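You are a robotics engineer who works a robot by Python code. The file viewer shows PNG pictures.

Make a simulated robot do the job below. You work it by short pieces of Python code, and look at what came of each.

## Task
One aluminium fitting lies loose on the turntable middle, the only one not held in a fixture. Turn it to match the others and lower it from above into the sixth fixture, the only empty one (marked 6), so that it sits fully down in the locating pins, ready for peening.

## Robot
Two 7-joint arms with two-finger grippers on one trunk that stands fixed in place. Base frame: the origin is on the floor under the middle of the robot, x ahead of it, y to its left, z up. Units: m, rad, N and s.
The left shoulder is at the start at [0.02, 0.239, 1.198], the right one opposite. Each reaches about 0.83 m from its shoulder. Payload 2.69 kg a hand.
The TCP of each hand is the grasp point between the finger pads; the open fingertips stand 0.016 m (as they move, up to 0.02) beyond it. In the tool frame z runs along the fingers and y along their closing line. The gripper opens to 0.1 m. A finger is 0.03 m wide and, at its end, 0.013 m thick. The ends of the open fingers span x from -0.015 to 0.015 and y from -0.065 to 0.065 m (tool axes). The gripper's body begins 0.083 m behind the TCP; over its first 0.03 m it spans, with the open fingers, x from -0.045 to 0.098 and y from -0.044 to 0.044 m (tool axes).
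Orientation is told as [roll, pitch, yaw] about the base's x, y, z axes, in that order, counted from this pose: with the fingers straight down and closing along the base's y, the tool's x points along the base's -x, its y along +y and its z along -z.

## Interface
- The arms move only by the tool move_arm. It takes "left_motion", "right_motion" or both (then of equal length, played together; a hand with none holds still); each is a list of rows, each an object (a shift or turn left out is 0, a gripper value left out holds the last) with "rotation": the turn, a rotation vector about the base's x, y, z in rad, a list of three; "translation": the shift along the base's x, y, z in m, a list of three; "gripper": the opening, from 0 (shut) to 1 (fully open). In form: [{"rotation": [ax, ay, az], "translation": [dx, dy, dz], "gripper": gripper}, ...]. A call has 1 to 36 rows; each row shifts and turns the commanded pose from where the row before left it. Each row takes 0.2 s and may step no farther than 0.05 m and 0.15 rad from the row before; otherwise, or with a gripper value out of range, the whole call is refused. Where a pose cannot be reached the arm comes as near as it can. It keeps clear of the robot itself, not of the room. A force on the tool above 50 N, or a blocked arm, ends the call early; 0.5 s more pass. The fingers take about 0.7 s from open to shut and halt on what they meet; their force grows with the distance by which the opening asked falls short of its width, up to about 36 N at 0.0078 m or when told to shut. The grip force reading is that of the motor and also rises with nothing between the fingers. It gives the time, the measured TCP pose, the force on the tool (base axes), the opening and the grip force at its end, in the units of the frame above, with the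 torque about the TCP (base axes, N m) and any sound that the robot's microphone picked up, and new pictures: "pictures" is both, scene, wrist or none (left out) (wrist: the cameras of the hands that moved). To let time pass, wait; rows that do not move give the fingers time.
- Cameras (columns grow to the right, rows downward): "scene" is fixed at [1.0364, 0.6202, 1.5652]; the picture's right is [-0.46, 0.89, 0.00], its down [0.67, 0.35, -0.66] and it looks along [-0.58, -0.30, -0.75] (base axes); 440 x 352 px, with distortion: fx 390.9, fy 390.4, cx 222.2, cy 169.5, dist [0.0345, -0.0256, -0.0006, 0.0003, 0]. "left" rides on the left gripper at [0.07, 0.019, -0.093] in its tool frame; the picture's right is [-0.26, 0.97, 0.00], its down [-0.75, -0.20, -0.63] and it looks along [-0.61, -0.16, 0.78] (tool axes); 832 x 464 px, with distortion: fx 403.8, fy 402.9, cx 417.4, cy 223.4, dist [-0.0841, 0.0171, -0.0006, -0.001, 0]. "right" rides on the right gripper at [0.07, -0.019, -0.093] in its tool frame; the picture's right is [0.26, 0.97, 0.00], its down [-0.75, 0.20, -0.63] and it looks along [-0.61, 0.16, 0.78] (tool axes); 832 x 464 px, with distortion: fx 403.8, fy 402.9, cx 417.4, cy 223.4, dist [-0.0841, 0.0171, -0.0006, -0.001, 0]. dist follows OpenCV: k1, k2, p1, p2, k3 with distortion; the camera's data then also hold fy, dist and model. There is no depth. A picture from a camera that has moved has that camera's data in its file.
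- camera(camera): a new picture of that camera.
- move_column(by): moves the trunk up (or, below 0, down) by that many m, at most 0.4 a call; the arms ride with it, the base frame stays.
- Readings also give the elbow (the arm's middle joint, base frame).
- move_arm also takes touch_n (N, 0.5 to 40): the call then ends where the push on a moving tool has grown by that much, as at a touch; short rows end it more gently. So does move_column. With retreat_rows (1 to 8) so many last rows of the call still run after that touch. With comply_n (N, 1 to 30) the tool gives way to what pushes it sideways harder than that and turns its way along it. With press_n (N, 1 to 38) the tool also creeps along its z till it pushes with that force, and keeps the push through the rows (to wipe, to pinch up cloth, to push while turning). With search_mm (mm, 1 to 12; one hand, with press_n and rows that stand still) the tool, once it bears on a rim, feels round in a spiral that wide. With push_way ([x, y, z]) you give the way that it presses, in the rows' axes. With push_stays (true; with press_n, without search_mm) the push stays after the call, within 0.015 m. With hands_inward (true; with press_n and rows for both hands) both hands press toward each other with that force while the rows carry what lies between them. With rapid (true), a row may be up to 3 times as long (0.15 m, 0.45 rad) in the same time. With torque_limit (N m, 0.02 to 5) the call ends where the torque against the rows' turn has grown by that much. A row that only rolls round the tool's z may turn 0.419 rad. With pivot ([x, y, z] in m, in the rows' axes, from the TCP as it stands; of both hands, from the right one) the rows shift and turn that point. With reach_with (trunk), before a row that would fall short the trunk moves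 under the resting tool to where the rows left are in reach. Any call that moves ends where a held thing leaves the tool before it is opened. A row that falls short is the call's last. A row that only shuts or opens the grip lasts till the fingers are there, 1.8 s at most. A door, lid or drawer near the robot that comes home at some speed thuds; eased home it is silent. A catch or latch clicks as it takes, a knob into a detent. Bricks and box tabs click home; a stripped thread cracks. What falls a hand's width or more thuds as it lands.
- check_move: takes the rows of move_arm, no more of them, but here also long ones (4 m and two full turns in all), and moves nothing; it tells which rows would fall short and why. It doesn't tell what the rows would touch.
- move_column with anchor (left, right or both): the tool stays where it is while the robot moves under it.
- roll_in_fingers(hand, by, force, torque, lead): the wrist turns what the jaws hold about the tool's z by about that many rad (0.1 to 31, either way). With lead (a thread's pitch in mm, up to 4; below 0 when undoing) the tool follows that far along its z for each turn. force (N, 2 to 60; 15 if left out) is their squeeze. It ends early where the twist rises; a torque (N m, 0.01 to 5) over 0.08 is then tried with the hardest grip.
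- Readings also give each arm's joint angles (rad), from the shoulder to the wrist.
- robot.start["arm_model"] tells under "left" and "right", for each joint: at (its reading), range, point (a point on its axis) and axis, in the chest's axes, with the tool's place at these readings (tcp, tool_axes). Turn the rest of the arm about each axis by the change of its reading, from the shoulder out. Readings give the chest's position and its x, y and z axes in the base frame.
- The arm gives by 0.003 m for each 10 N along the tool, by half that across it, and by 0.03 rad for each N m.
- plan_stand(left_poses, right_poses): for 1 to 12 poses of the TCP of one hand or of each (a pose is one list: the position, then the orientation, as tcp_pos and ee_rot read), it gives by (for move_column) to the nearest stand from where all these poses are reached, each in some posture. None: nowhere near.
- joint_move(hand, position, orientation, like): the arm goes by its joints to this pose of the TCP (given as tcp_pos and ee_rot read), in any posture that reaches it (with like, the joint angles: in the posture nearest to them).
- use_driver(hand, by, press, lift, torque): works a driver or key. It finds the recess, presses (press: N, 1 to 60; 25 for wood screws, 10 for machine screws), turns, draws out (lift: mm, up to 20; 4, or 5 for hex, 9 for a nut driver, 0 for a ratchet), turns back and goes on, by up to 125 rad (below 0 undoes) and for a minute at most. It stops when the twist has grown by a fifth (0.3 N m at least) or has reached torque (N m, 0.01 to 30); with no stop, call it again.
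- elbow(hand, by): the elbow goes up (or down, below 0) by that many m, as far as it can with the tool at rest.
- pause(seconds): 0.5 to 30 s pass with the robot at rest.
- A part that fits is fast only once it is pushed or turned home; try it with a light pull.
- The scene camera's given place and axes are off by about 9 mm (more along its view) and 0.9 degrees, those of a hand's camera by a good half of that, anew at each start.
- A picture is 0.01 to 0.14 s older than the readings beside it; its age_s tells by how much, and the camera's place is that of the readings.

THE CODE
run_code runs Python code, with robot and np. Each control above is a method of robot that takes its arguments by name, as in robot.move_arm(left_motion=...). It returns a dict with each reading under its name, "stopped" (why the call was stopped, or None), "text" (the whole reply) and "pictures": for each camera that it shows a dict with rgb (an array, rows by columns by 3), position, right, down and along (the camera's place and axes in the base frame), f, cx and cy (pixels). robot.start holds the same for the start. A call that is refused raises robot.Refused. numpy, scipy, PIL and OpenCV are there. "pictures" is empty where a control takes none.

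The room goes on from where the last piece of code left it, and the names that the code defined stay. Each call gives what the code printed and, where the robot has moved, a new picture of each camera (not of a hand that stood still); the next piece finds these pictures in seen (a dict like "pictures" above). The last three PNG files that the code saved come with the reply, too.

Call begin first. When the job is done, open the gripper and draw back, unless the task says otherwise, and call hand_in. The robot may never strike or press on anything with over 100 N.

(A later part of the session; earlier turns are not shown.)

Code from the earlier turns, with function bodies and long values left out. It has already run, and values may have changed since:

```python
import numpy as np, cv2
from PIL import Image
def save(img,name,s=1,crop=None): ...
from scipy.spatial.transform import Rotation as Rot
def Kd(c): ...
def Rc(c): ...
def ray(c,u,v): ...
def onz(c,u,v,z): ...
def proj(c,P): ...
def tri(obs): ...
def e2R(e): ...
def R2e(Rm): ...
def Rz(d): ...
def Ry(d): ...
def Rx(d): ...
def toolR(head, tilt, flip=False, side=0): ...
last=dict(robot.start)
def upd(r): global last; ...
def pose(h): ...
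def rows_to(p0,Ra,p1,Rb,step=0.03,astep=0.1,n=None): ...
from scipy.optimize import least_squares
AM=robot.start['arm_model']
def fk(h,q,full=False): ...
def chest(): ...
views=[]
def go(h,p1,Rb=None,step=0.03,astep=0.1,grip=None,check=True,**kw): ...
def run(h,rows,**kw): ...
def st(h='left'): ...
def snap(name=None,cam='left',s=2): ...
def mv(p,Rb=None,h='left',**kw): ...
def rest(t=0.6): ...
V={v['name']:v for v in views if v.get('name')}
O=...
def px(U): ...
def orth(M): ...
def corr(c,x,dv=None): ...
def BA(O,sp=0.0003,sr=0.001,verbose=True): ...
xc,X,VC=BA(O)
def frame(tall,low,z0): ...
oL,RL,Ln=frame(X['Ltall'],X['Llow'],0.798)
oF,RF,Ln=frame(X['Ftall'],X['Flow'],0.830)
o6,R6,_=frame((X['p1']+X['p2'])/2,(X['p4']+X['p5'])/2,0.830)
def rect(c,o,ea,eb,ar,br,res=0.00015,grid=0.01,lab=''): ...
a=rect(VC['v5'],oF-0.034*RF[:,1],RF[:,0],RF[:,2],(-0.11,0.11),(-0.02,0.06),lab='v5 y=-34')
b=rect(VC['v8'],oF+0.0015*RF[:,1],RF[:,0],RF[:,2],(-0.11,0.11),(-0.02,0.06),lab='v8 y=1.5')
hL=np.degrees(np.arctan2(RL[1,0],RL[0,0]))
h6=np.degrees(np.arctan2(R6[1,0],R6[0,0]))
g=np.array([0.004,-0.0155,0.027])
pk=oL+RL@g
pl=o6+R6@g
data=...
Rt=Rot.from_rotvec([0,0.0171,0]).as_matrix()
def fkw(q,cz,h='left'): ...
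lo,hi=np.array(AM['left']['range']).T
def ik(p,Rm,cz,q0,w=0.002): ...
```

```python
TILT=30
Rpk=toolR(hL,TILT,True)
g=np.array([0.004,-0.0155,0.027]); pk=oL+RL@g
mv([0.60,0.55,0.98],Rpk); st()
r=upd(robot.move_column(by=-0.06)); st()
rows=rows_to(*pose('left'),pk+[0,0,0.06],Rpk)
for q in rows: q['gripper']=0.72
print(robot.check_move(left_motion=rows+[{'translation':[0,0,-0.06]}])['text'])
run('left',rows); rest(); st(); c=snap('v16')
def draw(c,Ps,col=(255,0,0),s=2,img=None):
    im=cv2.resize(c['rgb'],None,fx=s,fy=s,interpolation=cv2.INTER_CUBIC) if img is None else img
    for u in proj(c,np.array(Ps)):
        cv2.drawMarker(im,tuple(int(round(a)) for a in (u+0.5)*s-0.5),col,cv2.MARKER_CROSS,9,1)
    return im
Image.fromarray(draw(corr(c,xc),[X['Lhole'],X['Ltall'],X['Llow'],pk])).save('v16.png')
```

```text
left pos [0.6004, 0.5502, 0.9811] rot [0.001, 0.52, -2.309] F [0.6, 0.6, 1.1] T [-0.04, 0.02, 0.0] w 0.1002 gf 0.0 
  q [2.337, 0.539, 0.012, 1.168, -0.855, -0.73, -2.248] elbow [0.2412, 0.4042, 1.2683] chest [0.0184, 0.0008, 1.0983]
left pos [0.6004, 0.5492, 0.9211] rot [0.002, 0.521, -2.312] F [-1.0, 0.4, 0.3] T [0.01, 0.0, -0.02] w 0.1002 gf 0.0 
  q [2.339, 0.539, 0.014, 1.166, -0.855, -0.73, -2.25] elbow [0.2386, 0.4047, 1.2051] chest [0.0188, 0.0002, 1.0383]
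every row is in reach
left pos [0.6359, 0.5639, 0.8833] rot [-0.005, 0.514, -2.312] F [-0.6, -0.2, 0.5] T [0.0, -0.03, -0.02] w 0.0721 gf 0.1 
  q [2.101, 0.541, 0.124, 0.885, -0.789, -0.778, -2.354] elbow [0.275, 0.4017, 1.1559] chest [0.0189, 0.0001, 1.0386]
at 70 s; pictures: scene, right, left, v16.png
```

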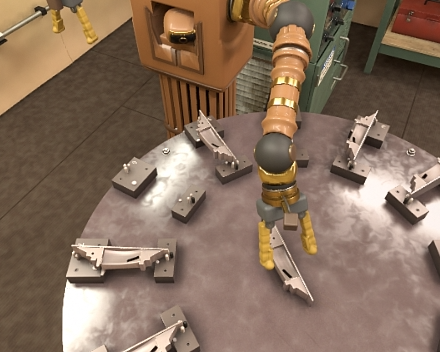

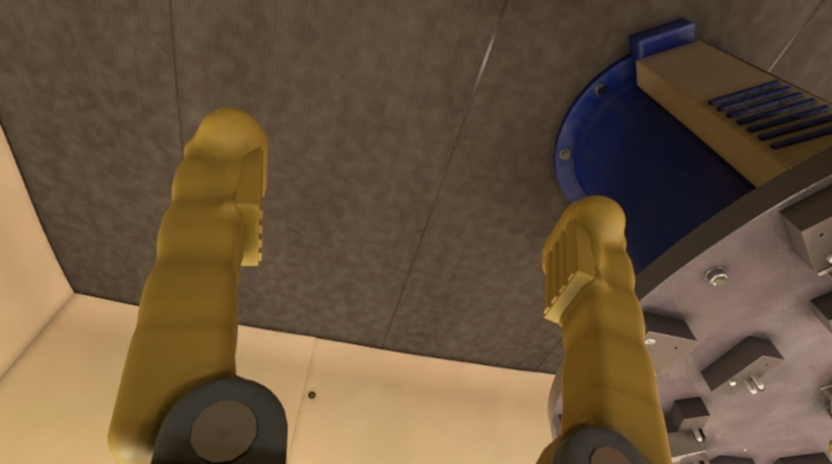

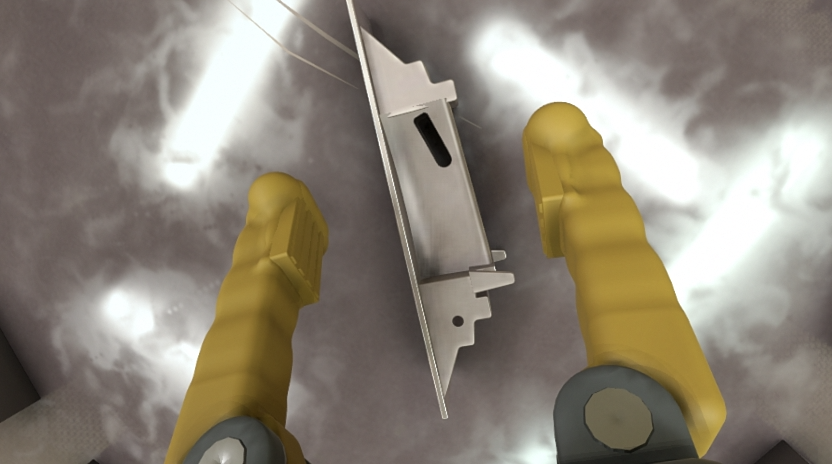

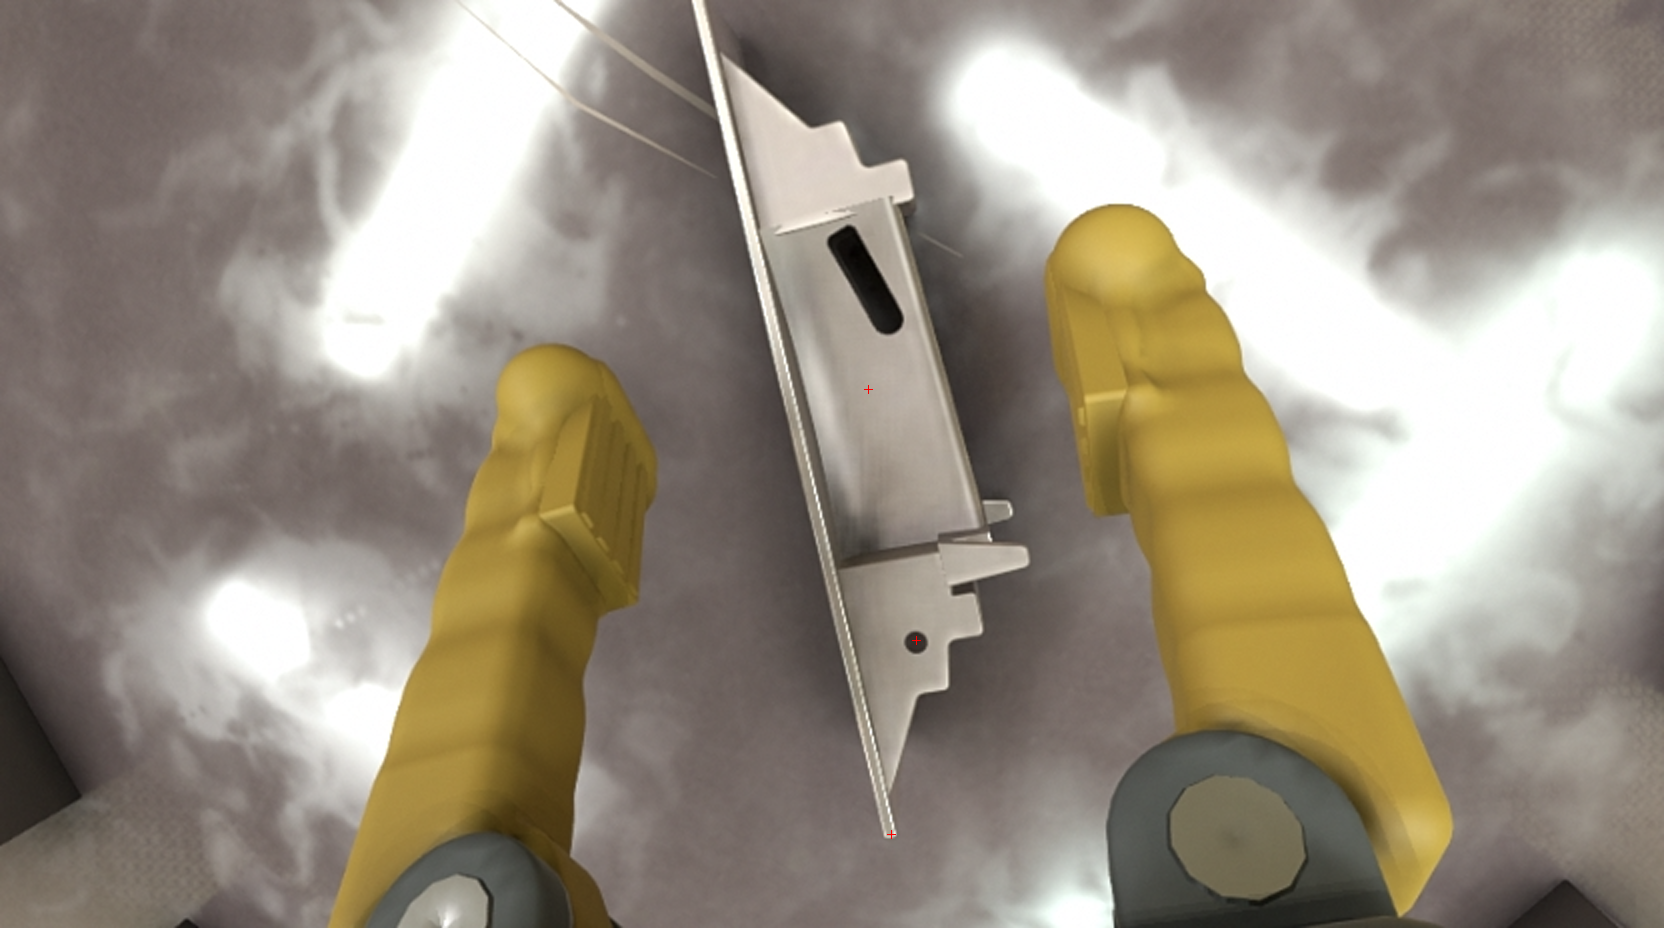

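```python
r=mv(pk+[0,0,0.02],Rpk,step=0.01); st()
r=mv(pk,Rpk,step=0.005,touch_n=5); print(r['stopped']); rest(); st()
c=snap('v17')
Image.fromarray(draw(corr(c,xc),[X['Lhole'],X['Ltall'],X['Llow'],pk])).save('v17.png')
p,Rm=pose('left'); print(RL.T@(p-oL), np.degrees(Rot.from_matrix(RL.T@Rm@Rpk.T@RL).as_rotvec()))
```

```text
left pos [0.6341, 0.5631, 0.8453] rot [-0.001, 0.52, -2.308] F [-0.6, -0.1, 0.4] T [0.0, 0.01, -0.02] w 0.0721 gf 0.0 
  q [2.04, 0.538, 0.112, 0.906, -0.794, -0.695, -2.311] elbow [0.2847, 0.4009, 1.1385] chest [0.0188, 0.0001, 1.0386]
None
left pos [0.6344, 0.5621, 0.8239] rot [-0.001, 0.533, -2.319] F [-0.3, -0.7, -0.3] T [0.0, 0.03, -0.02] w 0.0721 gf 0.0 
  q [2.004, 0.534, 0.101, 0.911, -0.801, -0.642, -2.292] elbow [0.2855, 0.4011, 1.1312] chest [0.0189, 0.0001, 1.0386]
[ 0.0031 -0.0154  0.0259] [ 0.0475 -0.5388 -0.4004]
at 73 s; pictures: scene, left, v17.png
```

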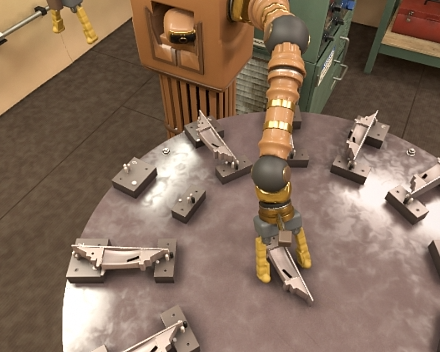

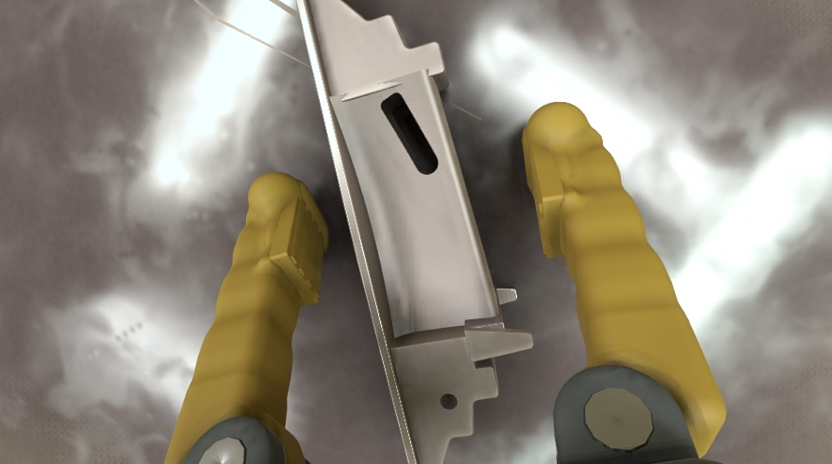

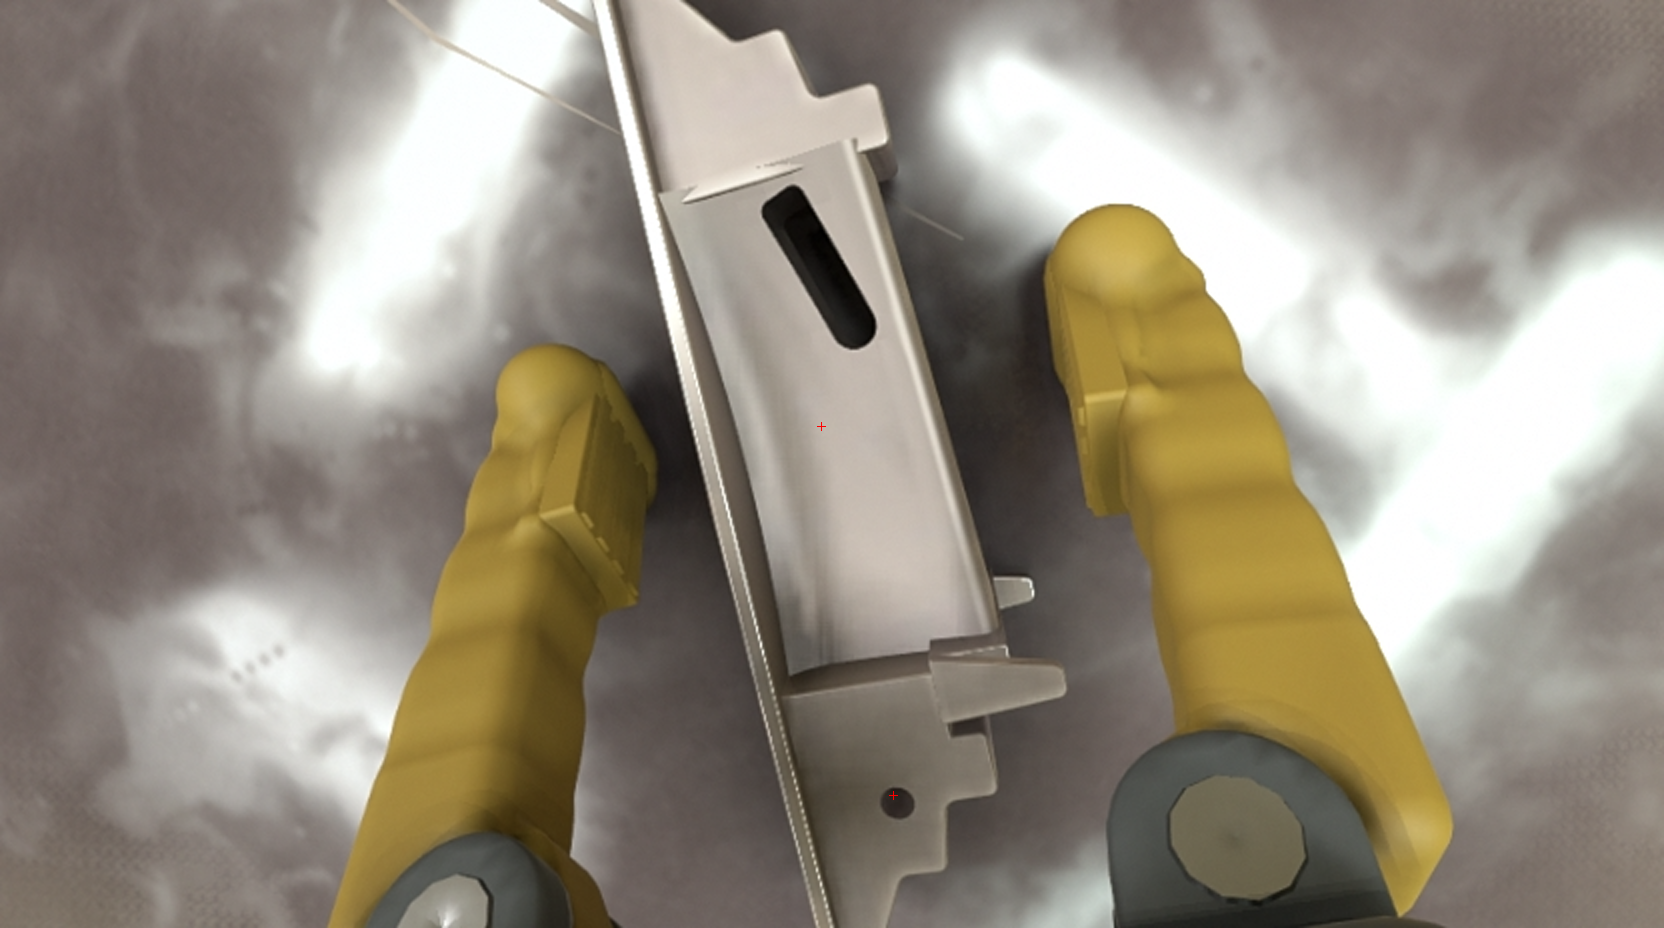

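```python
r=run('left',[{'gripper':x} for x in (0.62,0.54,0.48,0.44,0.40,0.40)]); st(); snap('v18')
r=run('left',[{'gripper':x} for x in (0.36,0.33,0.30,0.26,0.2,0.0,0.0)]); rest(); st(); snap('v19'); print(r['text'])
```

```text
left pos [0.6346, 0.562, 0.824] rot [0.006, 0.532, -2.312] F [0.3, 0.0, -0.1] T [-0.01, 0.01, -0.02] w 0.0405 gf 0.0 
  q [2.004, 0.534, 0.103, 0.913, -0.799, -0.641, -2.288] elbow [0.2855, 0.4011, 1.1312] chest [0.0189, 0.0001, 1.0386]
left pos [0.6345, 0.5624, 0.8241] rot [0.004, 0.53, -2.312] F [0.3, -0.5, 0.2] T [0.03, 0.04, -0.01] w 0.0343 gf 35.2 
  q [2.002, 0.536, 0.105, 0.908, -0.798, -0.646, -2.293] elbow [0.2878, 0.3993, 1.1287] chest [0.0189, 0.0001, 1.0386]
t: 77.6
left_tcp_pos: [0.6345, 0.5623, 0.8241]
left_ee_rot: [0.004, 0.532, -2.312]
left_contact_force: [-0.4, -0.7, 0.0]
left_mean force: [-0.17, -0.64, 0.08]
left_ft_torque: [0.15, -0.06, -0.02]
left_gripper_width: 0.0343
left_grip_force: 34.8
left_joint angles: [2.002, 0.536, 0.105, 0.908, -0.798, -0.644, -2.293]
left_elbow: [0.2878, 0.3993, 1.1287]
right_tcp_pos: [0.3277, -0.2001, 0.991]
right_ee_rot: [-0.001, 0.001, 0.001]
right_contact_force: [-0.2, 0.3, -0.2]
right_mean force: [0.03, -0.19, 0.12]
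right_ft_torque: [-0.02, 0.02, -0.01]
right_gripper_width: 0.1001
right_grip_force: 0.0
right_joint angles: [2.292, 0.906, 1.335, 2.206, 2.105, 1.592, -1.887]
right_elbow: [0.1933, -0.4731, 1.1792]
left joints allow a turn about the tool's z of: [0.698, -5.934]
trunk travel left (down, up): [-0.265, 0.425]
chest position: [0.0189, 0.0001, 1.0386]
chest axes: [[0.9999, 0.0, -0.0173], [0.0, 1.0, 0.0], [0.0173, 0.0, 0.9999]]
at 78 s; pictures: scene, left, v18.png, v19.png
```

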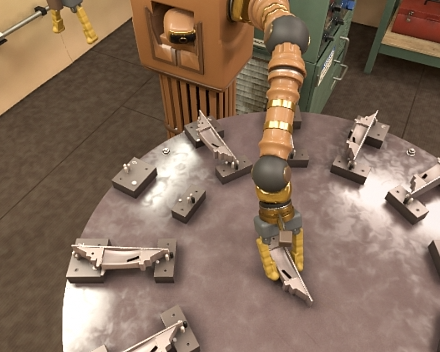

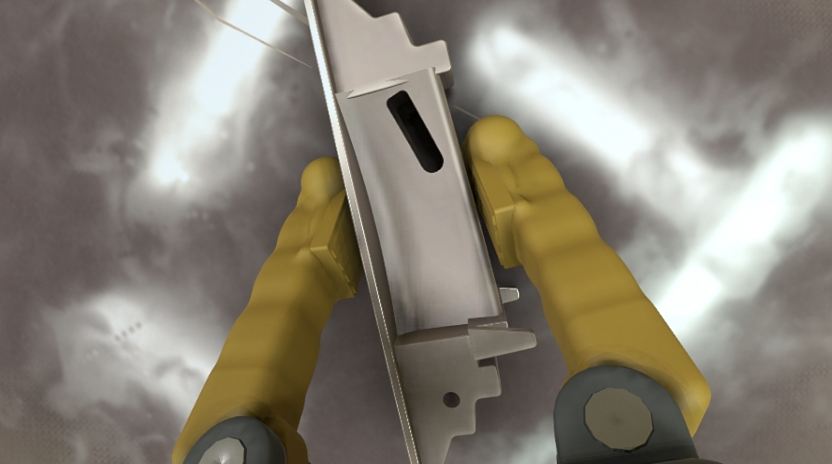

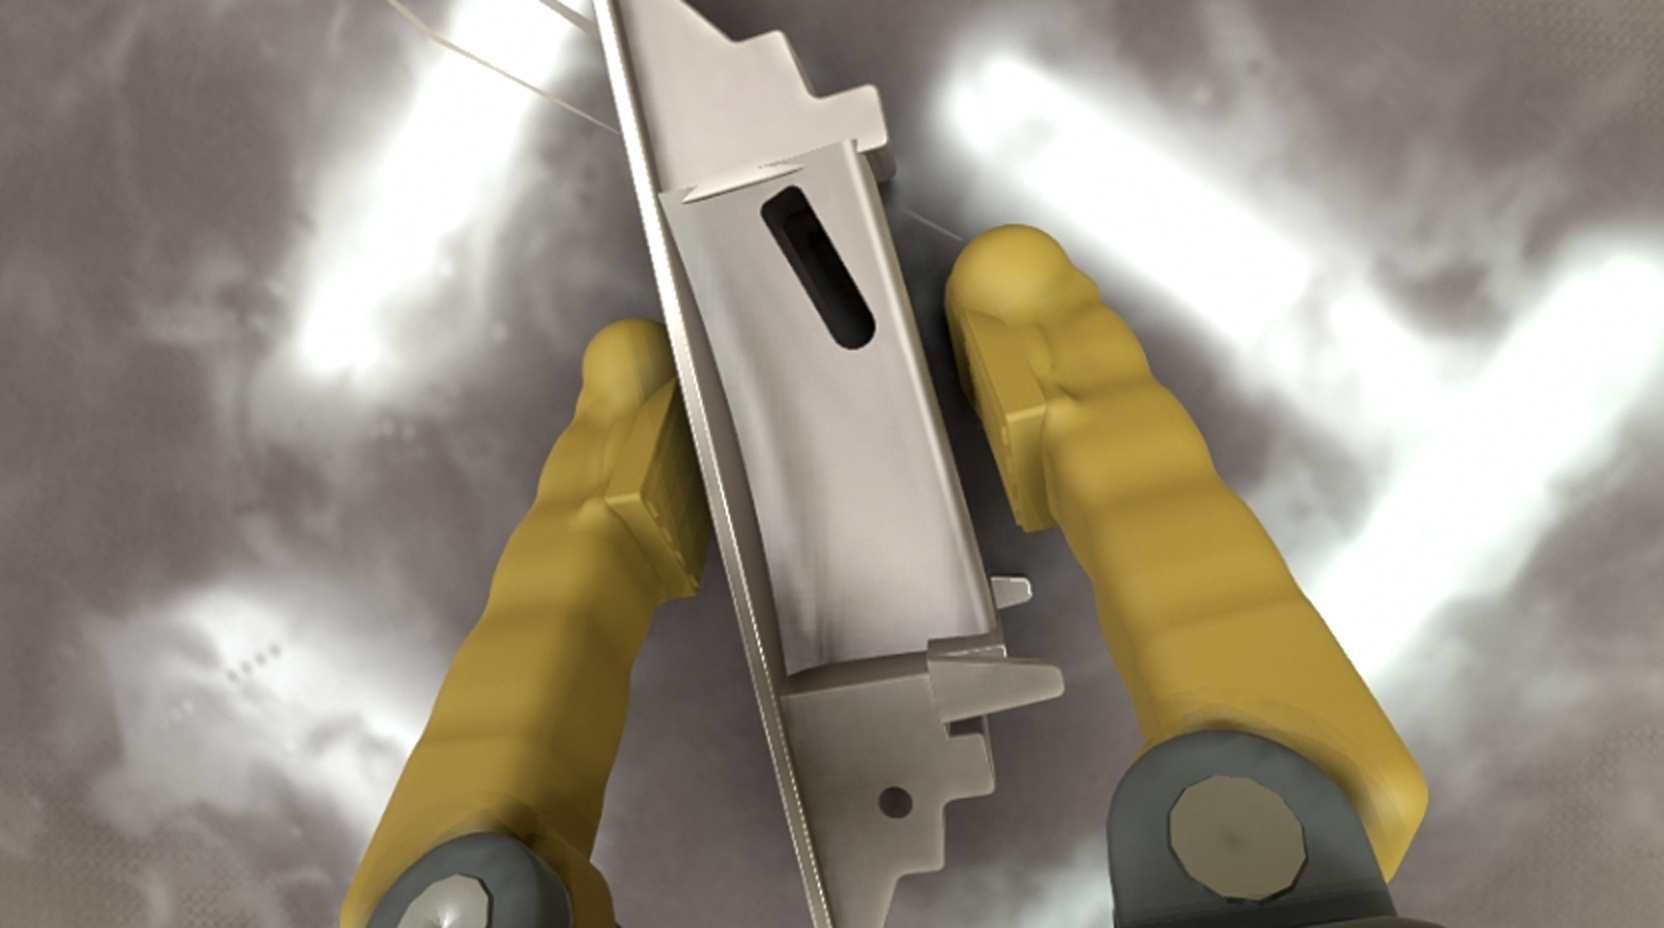

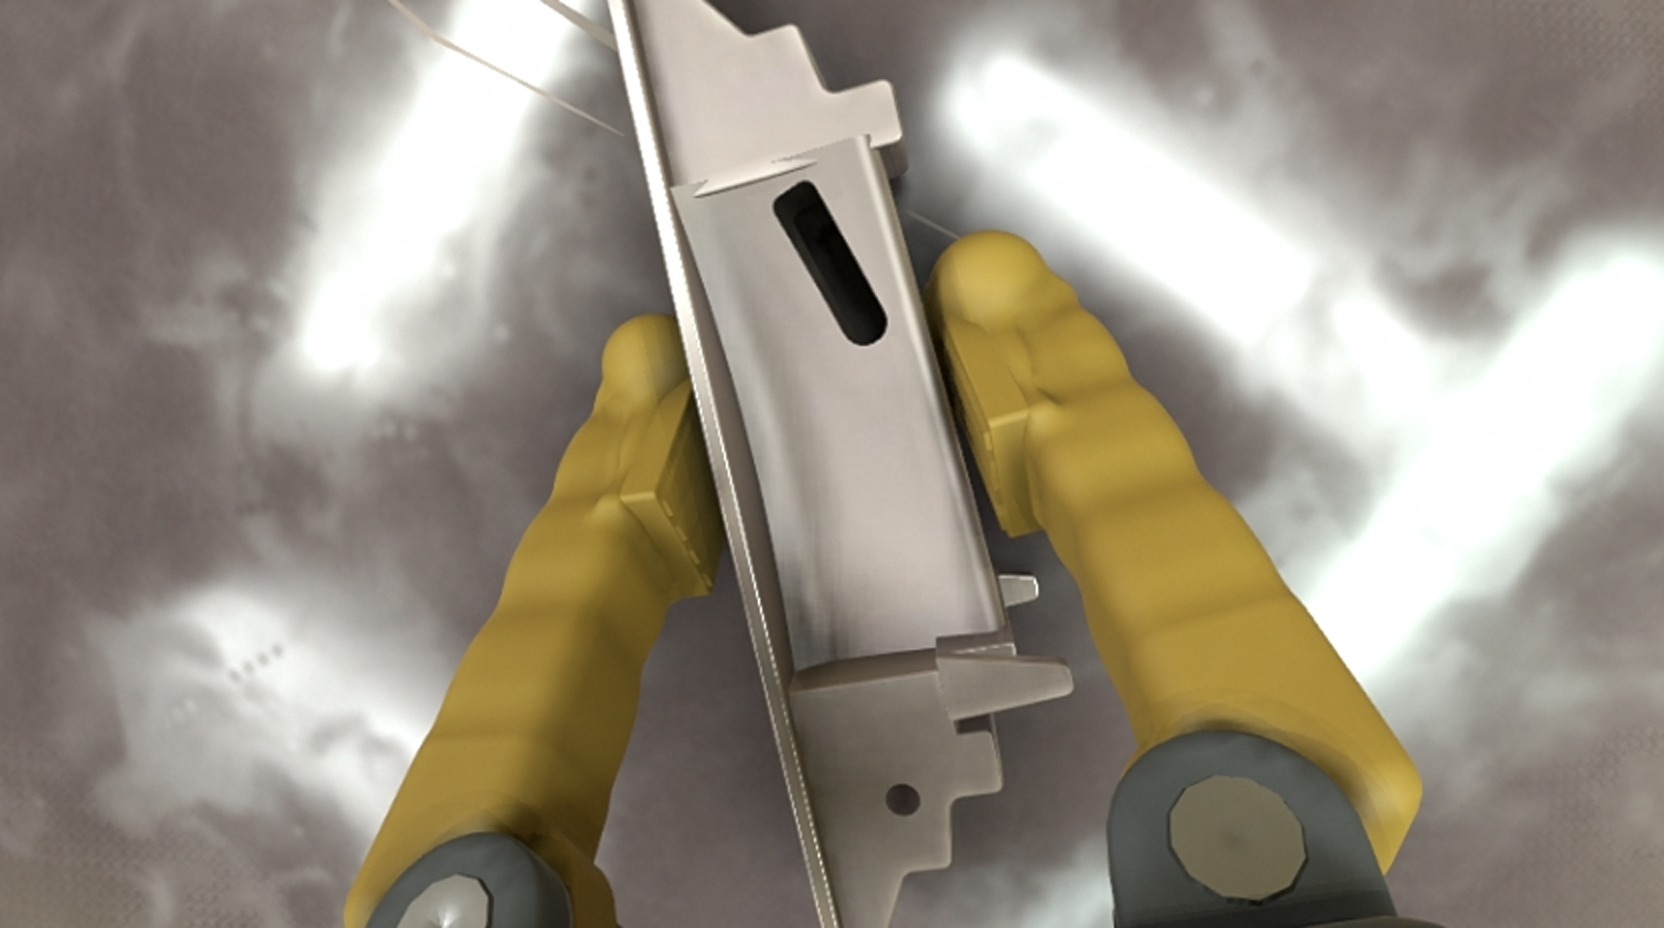

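```python
r=run('left',[{'translation':[0,0,0.003]}]*5); rest(1.0); st(); print(last['left_mean force']); snap('v20')
r=run('left',[{'translation':[-0.002,-0.003,0.009]}]*8); rest(1.0); st(); print(last['left_mean force']); snap('v21')
```

```text
left pos [0.6349, 0.5614, 0.8391] rot [0.004, 0.526, -2.312] F [-1.1, 0.3, -2.9] T [-0.01, 0.01, 0.0] w 0.0343 gf 35.3 
  q [2.035, 0.538, 0.103, 0.916, -0.796, -0.67, -2.304] elbow [0.2843, 0.4036, 1.1368] chest [0.0191, 0.0003, 1.0386]
[-0.08, 0.11, -3.26]
left pos [0.6201, 0.5371, 0.9118] rot [0.004, 0.526, -2.312] F [0.2, -0.5, -2.7] T [-0.01, -0.03, -0.04] w 0.0343 gf 34.6 
  q [2.269, 0.499, 0.035, 1.101, -0.822, -0.728, -2.248] elbow [0.2551, 0.39, 1.1957] chest [0.0191, 0.0003, 1.0386]
[-0.14, 0.02, -2.84]
at 84 s; pictures: scene, left, v20.png, v21.png
```

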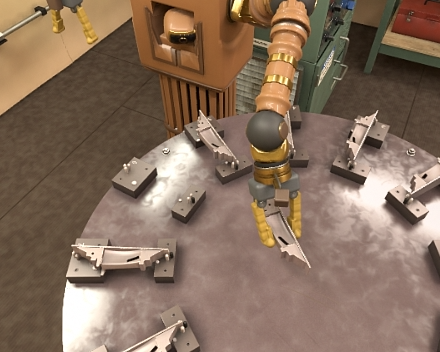

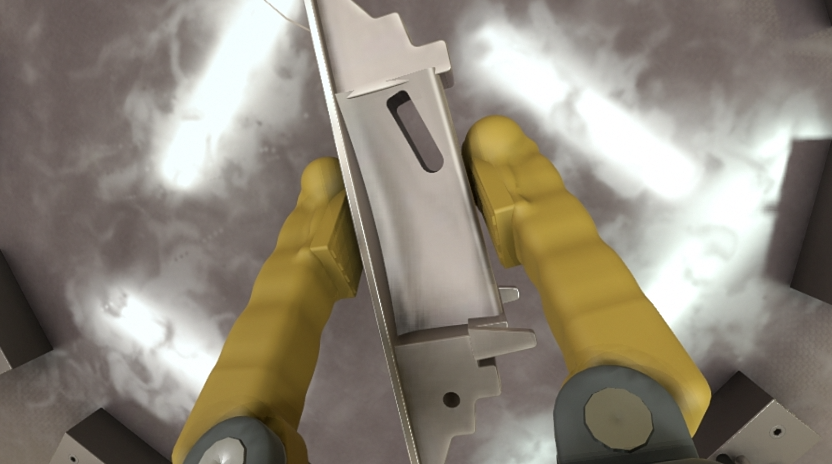

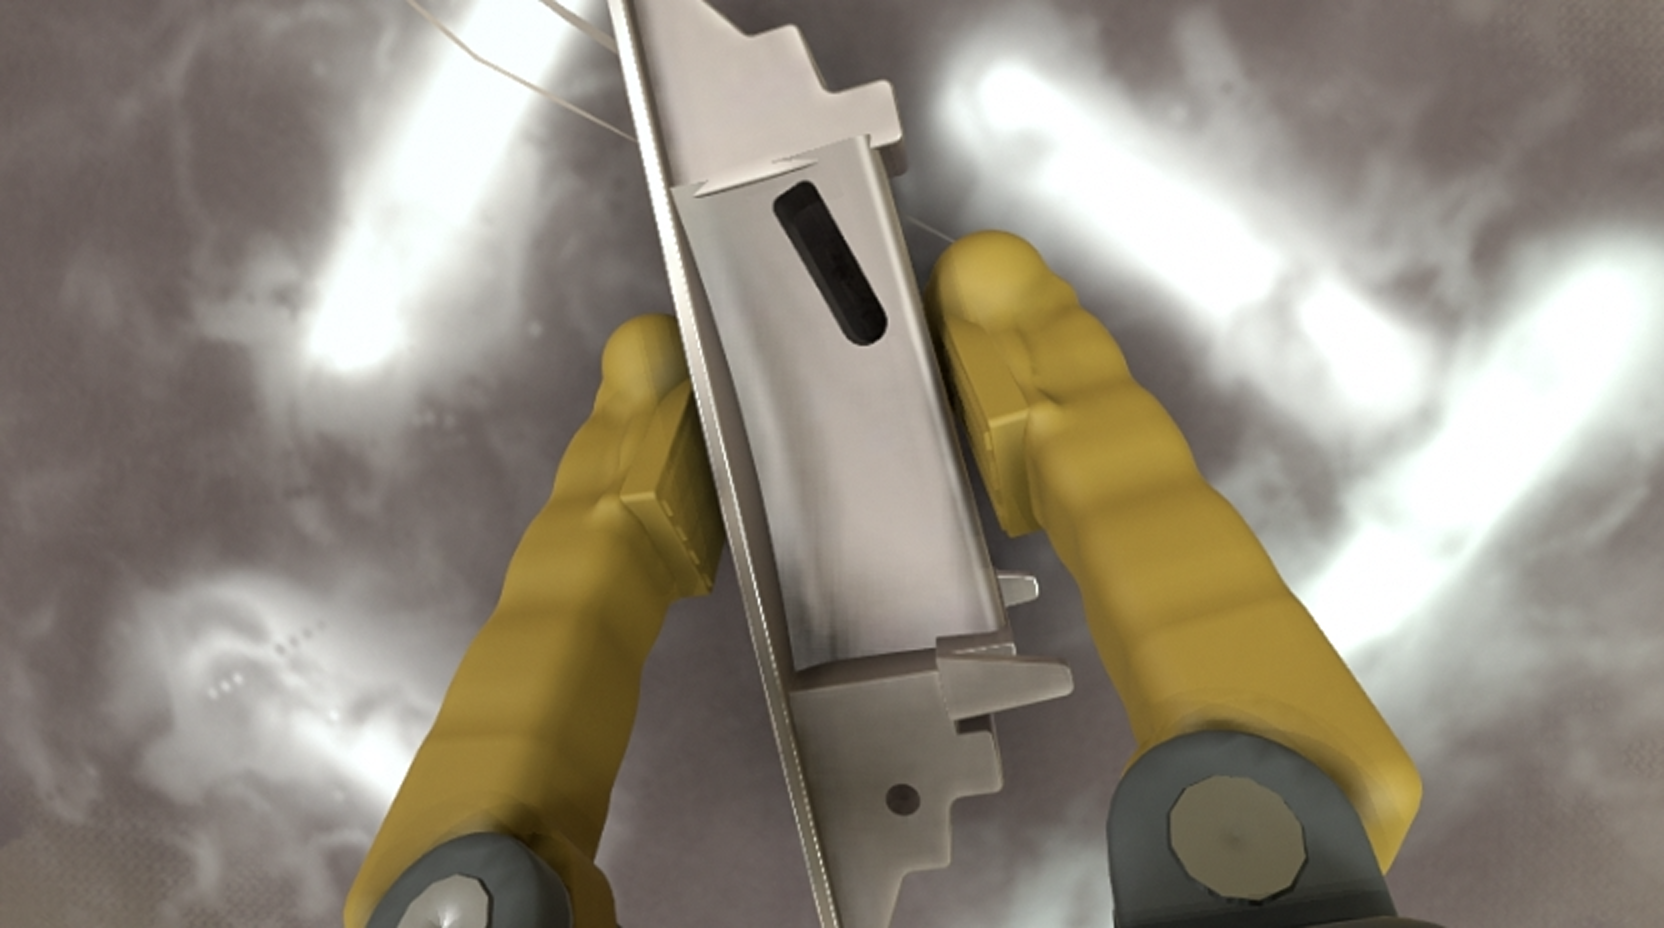

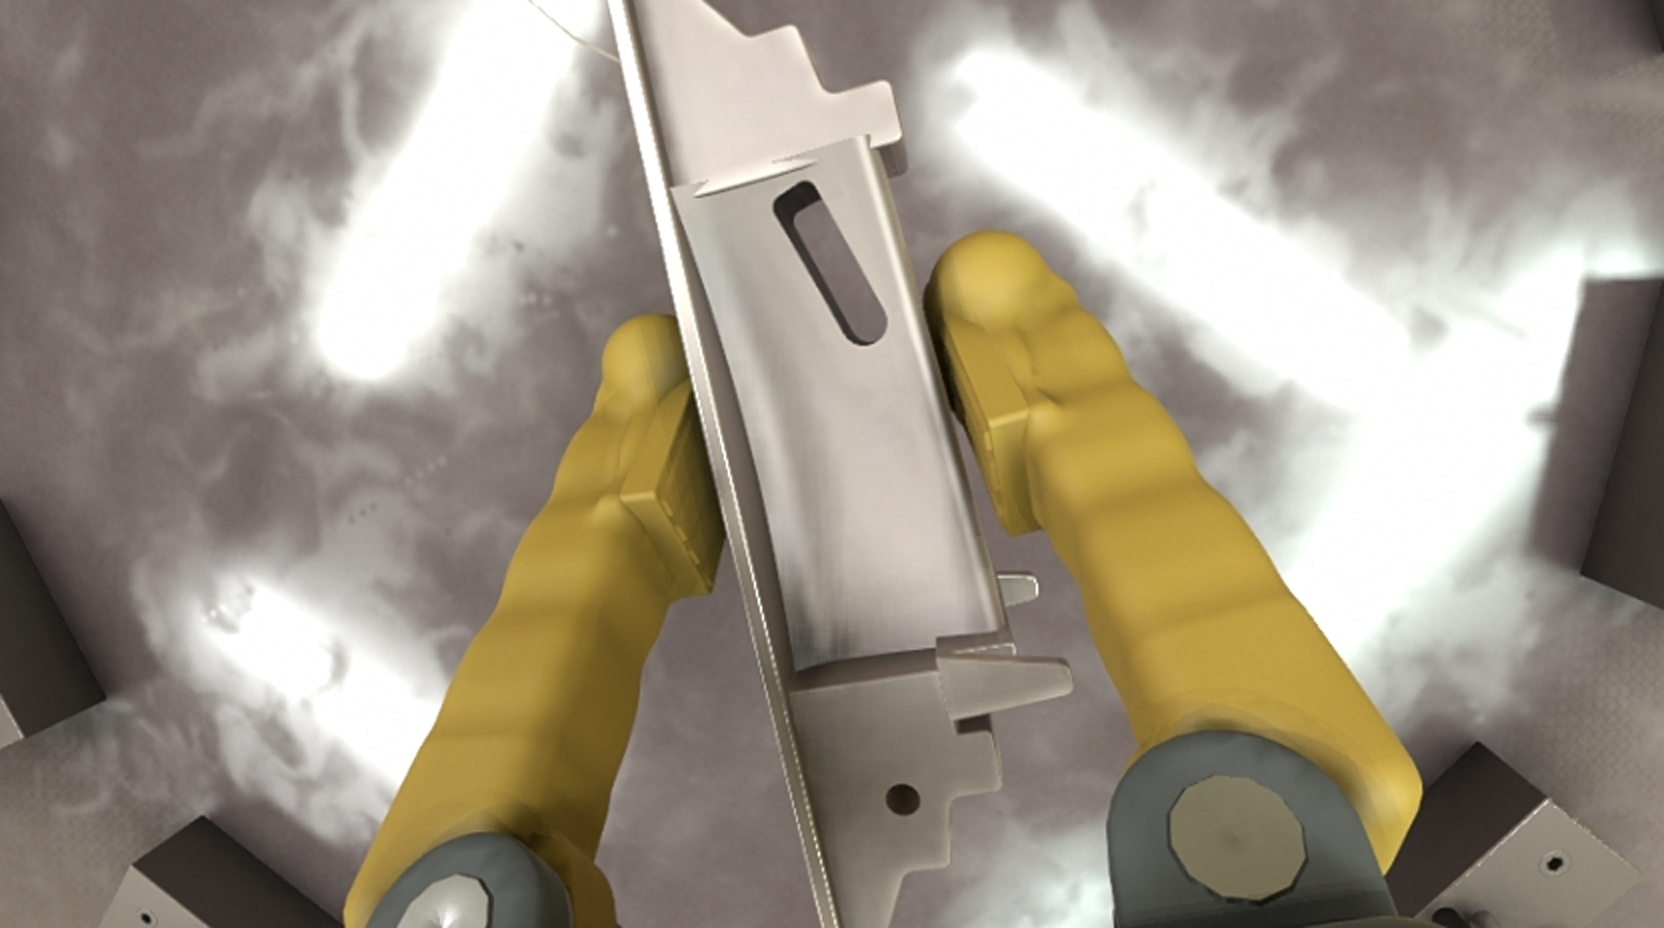

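```python
V={v['name']:v for v in views if v.get('name')}
def gray(c): return cv2.cvtColor(c['rgb'],cv2.COLOR_RGB2GRAY).astype('f4')
def blob(c,U,rad=9,dark=True):
    g=gray(c); u=px(U)
    for it in range(3):
        x0,y0=int(round(u[0]))-rad,int(round(u[1]))-rad
        if x0<0 or y0<0 or x0+2*rad+1>g.shape[1] or y0+2*rad+1>g.shape[0]: return np.array(U,float)
        w=g[y0:y0+2*rad+1,x0:x0+2*rad+1]; yy,xx=np.mgrid[y0:y0+2*rad+1,x0:x0+2*rad+1]
        rr=np.hypot(xx-u[0],yy-u[1]); bg=np.median(w[(rr>rad-1.5)&(rr<=rad)]); fg=np.percentile(w[rr<rad*0.5],20)
        m=np.clip((bg-w)/(bg-fg),0,1); m=np.clip((m-0.25)/0.5,0,1)*(rr<=rad)
        u=np.array([(m*xx).sum(),(m*yy).sum()])/m.sum()
    return (u+0.5)*2-0.5
O['v16']=dict(Lhole=(916,642),Ltall=(890,836),Lk1=(841,122),Lk2=(905,159),Lk3=(914,199),Lk4=(983,633),Lk5=(948,688),Lk6=(939,541))
O['v17']=dict(Lhole=(897,802),Lk1=(779,31),Lk2=(875,85),Lk3=(888,143),Lk4=(996,793),Lk5=(945,868),Lk6=(930,654))
O['v14'].update(Lk1=(837,145),Lk2=(885,172),Lk3=(890,200),Lk4=(950,543),Lk5=(923,590),Lk6=(914,471))
O['v13'].update(Lk1=(941,257),Lk2=(986,282),Lk3=(990,306),Lk4=(1045,626),Lk5=(1018,670),Lk6=(1010,556))
O['v12'].update(Lk4=(980,270),Lk5=(951,321),Lk6=(942,196))
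O['v15'].update(Lk1=(1016,258),Lk2=(992,310),Lk3=(972,318),Lk4=(703,473))
O['v11'].update(Lk4=(708,435),Lk5=(738,403),Lk2=(737,633),Lk3=(735,622),Lk1=(768,646))
O['v10'].update(Lk4=(855,363),Lk5=(836,326),Lk2=(1111,452),Lk3=(1092,446))
for v in('v16','v17','v14','v13','v12'):
    n=blob(V[v],O[v]['Lhole'],{'v17':12,'v16':9}.get(v,7)); print(v,O[v]['Lhole'],n); O[v]['Lhole']=tuple(n)
def track(a,b,U,half=9,srch=14,guess=None):
    ga,gb=gray(a),gray(b); u=px(U); 
    def hp(g): return cv2.GaussianBlur(g,(0,0),0.7)
    ga,gb=hp(ga),hp(gb)
    T=cv2.getRectSubPix(ga,(2*half+1,)*2,tuple(u)); ug=u if guess is None else px(guess)
    S_=cv2.getRectSubPix(gb,(2*(half+srch)+1,)*2,tuple(ug))
    m=cv2.matchTemplate(S_,T,cv2.TM_CCOEFF_NORMED); j,i=np.unravel_index(m.argmax(),m.shape)
    def par(a,b,c): return 0.5*(a-c)/(a-2*b+c)
    if 0<i<2*srch and 0<j<2*srch: d=np.array([i+par(*m[j,i-1:i+2]),j+par(*m[j-1:j+2,i])])-srch
    else: d=np.array([i,j])-srch
    return (ug+d+0.5)*2-0.5,m.max()
O['v18']={}; H19={}
for n,U in O['v17'].items():
    a,s=track(V['v17'],V['v18'],U,half=11); O['v18'][n]=tuple(a); b,s2=track(V['v18'],V['v19'],a,half=11); c_,s3=track(V['v19'],V['v21'],b,half=11); H19[n]=b
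    print(n,a.round(1),round(s,2),b.round(1),round(s2,2),(c_-b).round(1),round(s3,2))
xc,X,VC=BA(O)
oL,RL,Ln=frame(X['Ltall'],X['Llow'],0.798); print(Ln,oL)
for n in X:
    if n[0]=='L': print(n,RL.T@(X[n]-oL))
```

```text
v16 (916, 642) [915.5033 642.1623]
v17 (897, 802) [896.872  802.6315]
v14 (895, 552) [894.7794 551.7058]
v13 (993, 633) [992.7395 633.1972]
v12 (923, 283) [922.9542 282.4148]
Lhole [895.  802.2] 1.0 [902.6 799.4] 0.99 [0.4 0.1] 0.99
Lk1 [778.8  31.6] 1.0 [792.8  25.7] 1.0 [-0.3  0.4] 1.0
Lk2 [874.7  85.9] 1.0 [888.8  81.1] 1.0 [-0.8  0.6] 0.98
Lk3 [887.4 143.7] 0.99 [900.9 138.9] 0.99 [-1.6 -0.2] 0.95
Lk4 [993.7 792.4] 1.0 [1001.2  790.2] 1.0 [0.7 0. ] 0.61
Lk5 [942.7 867.2] 0.99 [949.5 864.7] 0.98 [0.8 0.3] 0.24
Lk6 [927.8 653.6] 0.99 [935.9 651. ] 0.99 [-0.2 -0.3] 0.99
cam corr [-0.0005  0.0005 -0.0068 -0.0065  0.005   0.0079] sd [0.0002 0.0004 0.0006 0.001  0.0008 0.0009]
v0 rms 0.20 [-0.14  0.01 -0.25 -0.15  0.66  0.67] {}
v1 rms 0.22 [-0.15 -0.1  -0.62 -0.93  0.47  0.09] {}
v2 rms 0.28 [-0.39  0.    0.24 -0.16  0.6  -0.  ] {}
v3 rms 0.31 [-0.21  0.42  0.18  1.    0.28  0.75] {}
v4 rms 0.33 [ 0.34  0.2  -0.28  0.9  -0.72 -0.56] {}
v5 rms 0.27 [ 0.53 -0.06 -0.21 -0.31 -1.99 -0.57] {'p4': array([-0. , -1.3])}
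v6 rms 0.22 [ 0.76  0.17  1.27 -0.33 -0.53 -0.01] {}
v7 rms 0.31 [-0.06  0.26 -0.08  0.37 -0.22 -0.35] {'Ftall': array([ 0., -1.])}
v8 rms 0.20 [-0.58 -0.28  0.01 -0.18  1.96  0.25] {}
v9 rms 0.32 [ 0.03 -0.2  -0.13 -0.05  0.   -0.14] {}
v10 rms 0.40 [ 0.76 -0.16  0.13 -0.95 -1.24 -0.85] {'Lk2': array([-1.3,  0.1])}
v11 rms 0.34 [ 0.24 -0.06  0.25  0.24 -0.86  0.15] {}
v12 rms 0.39 [-0.44  0.06  0.15 -0.25  1.23 -0.24] {'p4': array([ 1. , -0.1])}
v13 rms 0.26 [-0.1   0.21  0.1   0.51  0.26 -0.13] {}
v14 rms 0.28 [ 0.27 -0.32  0.21 -0.66 -0.55  0.35] {}
v15 rms 0.56 [-0.42 -0.25  0.13 -0.49  0.49 -0.51] {'Lk2': array([ 0.5, -1.6])}
v16 rms 0.24 [ 0.23 -0.02 -0.08 -0.03 -0.46 -0.36] {}
v17 rms 0.14 [-0.09  0.66 -0.74  0.68 -0.06  0.03] {}
v18 rms 0.15 [-0.19 -0.34  0.   -0.45  0.31  0.49] {}
0.1893570034925924 [0.6209 0.5701 0.798 ]
Lhole [-0.051  -0.015   0.0412]
Lk1 [ 0.0607 -0.0237  0.0323]
Lk2 [ 0.0495 -0.0348  0.0341]
Lk3 [ 0.0416 -0.0347  0.0344]
Lk4 [-0.0515 -0.0297  0.0416]
Lk5 [-0.0626 -0.0198  0.042 ]
Lk6 [-0.0308 -0.0244  0.0362]
Llow [0.0947 0.     0.0316]
Ltall [-0.0947 -0.      0.0464]
Ltb [-0.094   0.0002 -0.0013]
at 84 s; pictures: none, as the robot has not moved
```

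```python
def T(Rm,p): M=np.eye(4);M[:3,:3]=Rm;M[:3,3]=p;return M
def Tc(c): return T(orth(Rc(c)),np.array(c['position']))
def camT(c,M):
    d=dict(c); d['position']=M[:3,3]; d['right'],d['down'],d['along']=M[:3,:3].T; return d
inv=np.linalg.inv
def ap(M,P): return np.array(P)@M[:3,:3].T+M[:3,3]
def dT(x): return T(Rot.from_rotvec(x[3:]).as_matrix(),x[:3])
TL=T(RL,oL); kn=list(H19); PM={n:ap(inv(TL),X[n]) for n in X if n[0]=='L'}
Pk=np.array([PM[n] for n in kn]); off=px([O['v18'][n] for n in kn])-proj(VC['v18'],ap(TL,Pk))
def pnp_hand(obs,prior):
    def f(x): return np.r_[(proj(VC['v18'],ap(TL@dT(x),Pk))+off-px(obs)).ravel()/0.15,x/prior]
    s=least_squares(f,np.zeros(6),x_scale=1e-3); print('dx mm',(s.x[:3]*1e3).round(2),'deg',np.degrees(s.x[3:]).round(2),'rms',np.sqrt(np.mean(s.fun[:-6]**2))*0.15,'sd',np.sqrt(np.diag(inv(s.jac.T@s.jac)))); return s.x
xa=pnp_hand([H19[n] for n in kn],np.array([.01,.01,.01,.1,.1,.1]))
xb=pnp_hand([H19[n] for n in kn],np.array([.01,.01,.0004,.01,.005,.1]))
T_cp=inv(Tc(VC['v18']))@TL@dT(xb)     # part in (true) camera frame
# camera in tool frame, mean over views
Ms=[inv(T(v['R'],v['tcp']))@Tc(corr(v,xc)) for v in V.values() if v['cam']=='left']
T_tc=T(orth(sum(M[:3,:3] for M in Ms)),np.mean([M[:3,3] for M in Ms],0)); print(T_tc, np.std([M[:3,3] for M in Ms],0))
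T_tp=T_tc@T_cp
print('part at grasp by readings',ap(inv(TL)@T(V['v19']['R'],V['v19']['tcp'])@T_tp,[[-.094,0,0],[.094,0,0],[0,-.03,0]]))
o6,R6,_=frame((X['p1']+X['p2'])/2,(X['p4']+X['p5'])/2,0.830)
xm=(R6.T@(X['p3']+X['p6']-2*o6))[0]/2; o6=o6+R6[:,0]*xm; T6=T(R6,o6); print(o6,xm,np.degrees(np.arctan2(R6[1,0],R6[0,0])))
def tool_for(dz,dx=0,dy=0):
    M=T6@T(np.eye(3),[dx,dy,dz])@inv(T_tp); return M[:3,3],M[:3,:3]
print(tool_for(0)[0],R2e(tool_for(0)[1]))
p0,Ra=pose('left'); p1,Rb=tool_for(0.085)
rows=rows_to(p0,Ra,p0+[0,0,0.03],Ra)+rows_to(p0+[0,0,0.03],Ra,p1,Rb,step=0.015)
print(len(rows),robot.check_move(left_motion=rows+[{'translation':[0,0,-0.085]}])['text'])
```

```text
dx mm [ 0.45 -1.44  0.12] deg [ 0.23 -0.09 -0.49] rms 0.09021876847124864 sd [0.     0.0002 0.0002 0.006  0.002  0.0005]
dx mm [ 0.44 -1.49  0.09] deg [ 0.15 -0.07 -0.48] rms 0.09081273180532966 sd [0.     0.0002 0.0001 0.0049 0.0019 0.0005]
[[-0.2607 -0.7445 -0.6146  0.0739]
 [ 0.9654 -0.2068 -0.1591  0.0197]
 [-0.0087 -0.6348  0.7726 -0.098 ]
 [ 0.      0.      0.      1.    ]] [0.001  0.0011 0.0007]
part at grasp by readings [[-0.0944  0.0006 -0.0006]
 [ 0.0936 -0.0007 -0.0006]
 [-0.0006 -0.03   -0.0007]]
[0.5825 0.2188 0.83  ] 0.0002512075257383568 87.14845728370322
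[0.5978 0.2219 0.8567] [ 0.0072  0.5302 -1.6132]
24 every row is in reach
at 84 s; pictures: scene
```

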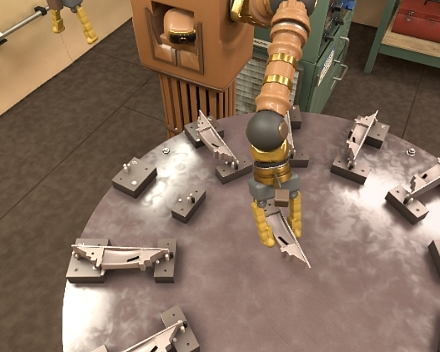

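```python
for v in V.values():
    M=inv(T(v['R'],v['tcp']))@Tc(v); print(v['name'],(M[:3,3]*1000).round(1),(Rot.from_matrix(M[:3,:3]@T_tc[:3,:3].T).as_rotvec()*1000).round(1))
r=run('left',rows); rest(); st()
r=mv(*tool_for(0.045),step=0.008); rest(); st(); c=snap('v22')
fx=[n for n in X if n[0] in 'psc']
im=draw(corr(c,xc),[X[n] for n in fx]); im=draw(camT(corr(c,xc),np.eye(4)),ap(T_cp,Pk),(0,255,0),img=im); Image.fromarray(im).save('v22.png')
```

```text
v0 [ 69.8  18.4 -92.7] [ 6.3  7.5 -2. ]
v1 [ 70.3  18.4 -93.1] [ 5.5  6.5 -4.2]
v2 [ 68.   17.7 -93. ] [ 7.   9.1 -4.5]
v3 [ 71.1  16.6 -91.5] [ 7.   8.5 -2.7]
v4 [ 70.   19.1 -92.2] [ 8.3  7.2 -4.5]
v5 [ 70.4  19.  -93.7] [ 8.1  9.6 -1.4]
v6 [ 68.8  19.  -91.7] [ 6.4  8.2 -2.6]
v7 [ 70.1  19.6 -93.5] [ 5.5  9.5 -3.1]
v8 [ 68.2  20.2 -92.9] [ 7.8 10.3 -3.4]
v9 [ 69.1  20.5 -92.9] [ 5.1  6.  -4.6]
v10 [ 69.9  19.8 -93.2] [ 8.2 11.1 -2.9]
v11 [ 70.4  18.5 -92.3] [ 7.9  9.6 -4.7]
v12 [ 71.2  19.8 -91.3] [ 5.5  7.3 -3.9]
v13 [ 71.   19.7 -91.4] [ 9.8  9.4 -3.8]
v14 [ 70.8  18.8 -91.5] [ 6.9  7.9 -2. ]
v15 [ 68.4  19.5 -91.8] [ 6.8  9.9 -1.8]
v16 [ 69.9  18.8 -92.6] [ 5.9  7.5 -3.1]
v17 [ 71.5  21.  -93.2] [ 7.2  6.4 -2.8]
v18 [ 71.6  20.5 -92.3] [ 7.6  8.6 -1. ]
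v19 [ 71.2  21.5 -92.2] [ 6.6  9.1 -1.1]
v20 [ 69.6  19.5 -91.7] [ 5.9  8.7 -3.5]
v21 [ 69.9  17.9 -92.2] [ 6.8  9.5 -3. ]
STOPPED stopped in row 8 (left hand): the held thing left the tool; the commanded pose is now the measured one
left pos [0.6152, 0.4844, 0.9416] rot [0.003, 0.531, -2.198] F [-0.3, 0.5, 0.3] T [0.01, -0.04, -0.02] w 0.0 gf 33.4 
  q [2.344, 0.356, -0.005, 1.19, -0.791, -0.798, -2.04] elbow [0.2568, 0.3526, 1.2304] chest [0.0168, -0.0014, 1.0394]
left pos [0.5964, 0.2225, 0.9025] rot [-0.001, 0.537, -1.615] F [0.5, 0.1, -0.4] T [0.04, -0.04, -0.02] w 0.0 gf 33.7 
  q [2.164, -0.22, 0.045, 1.026, -0.478, -1.237, -1.222] elbow [0.2985, 0.1686, 1.1891] chest [0.0168, -0.0013, 1.0394]
at 94 s; pictures: scene, left, v22.png
```

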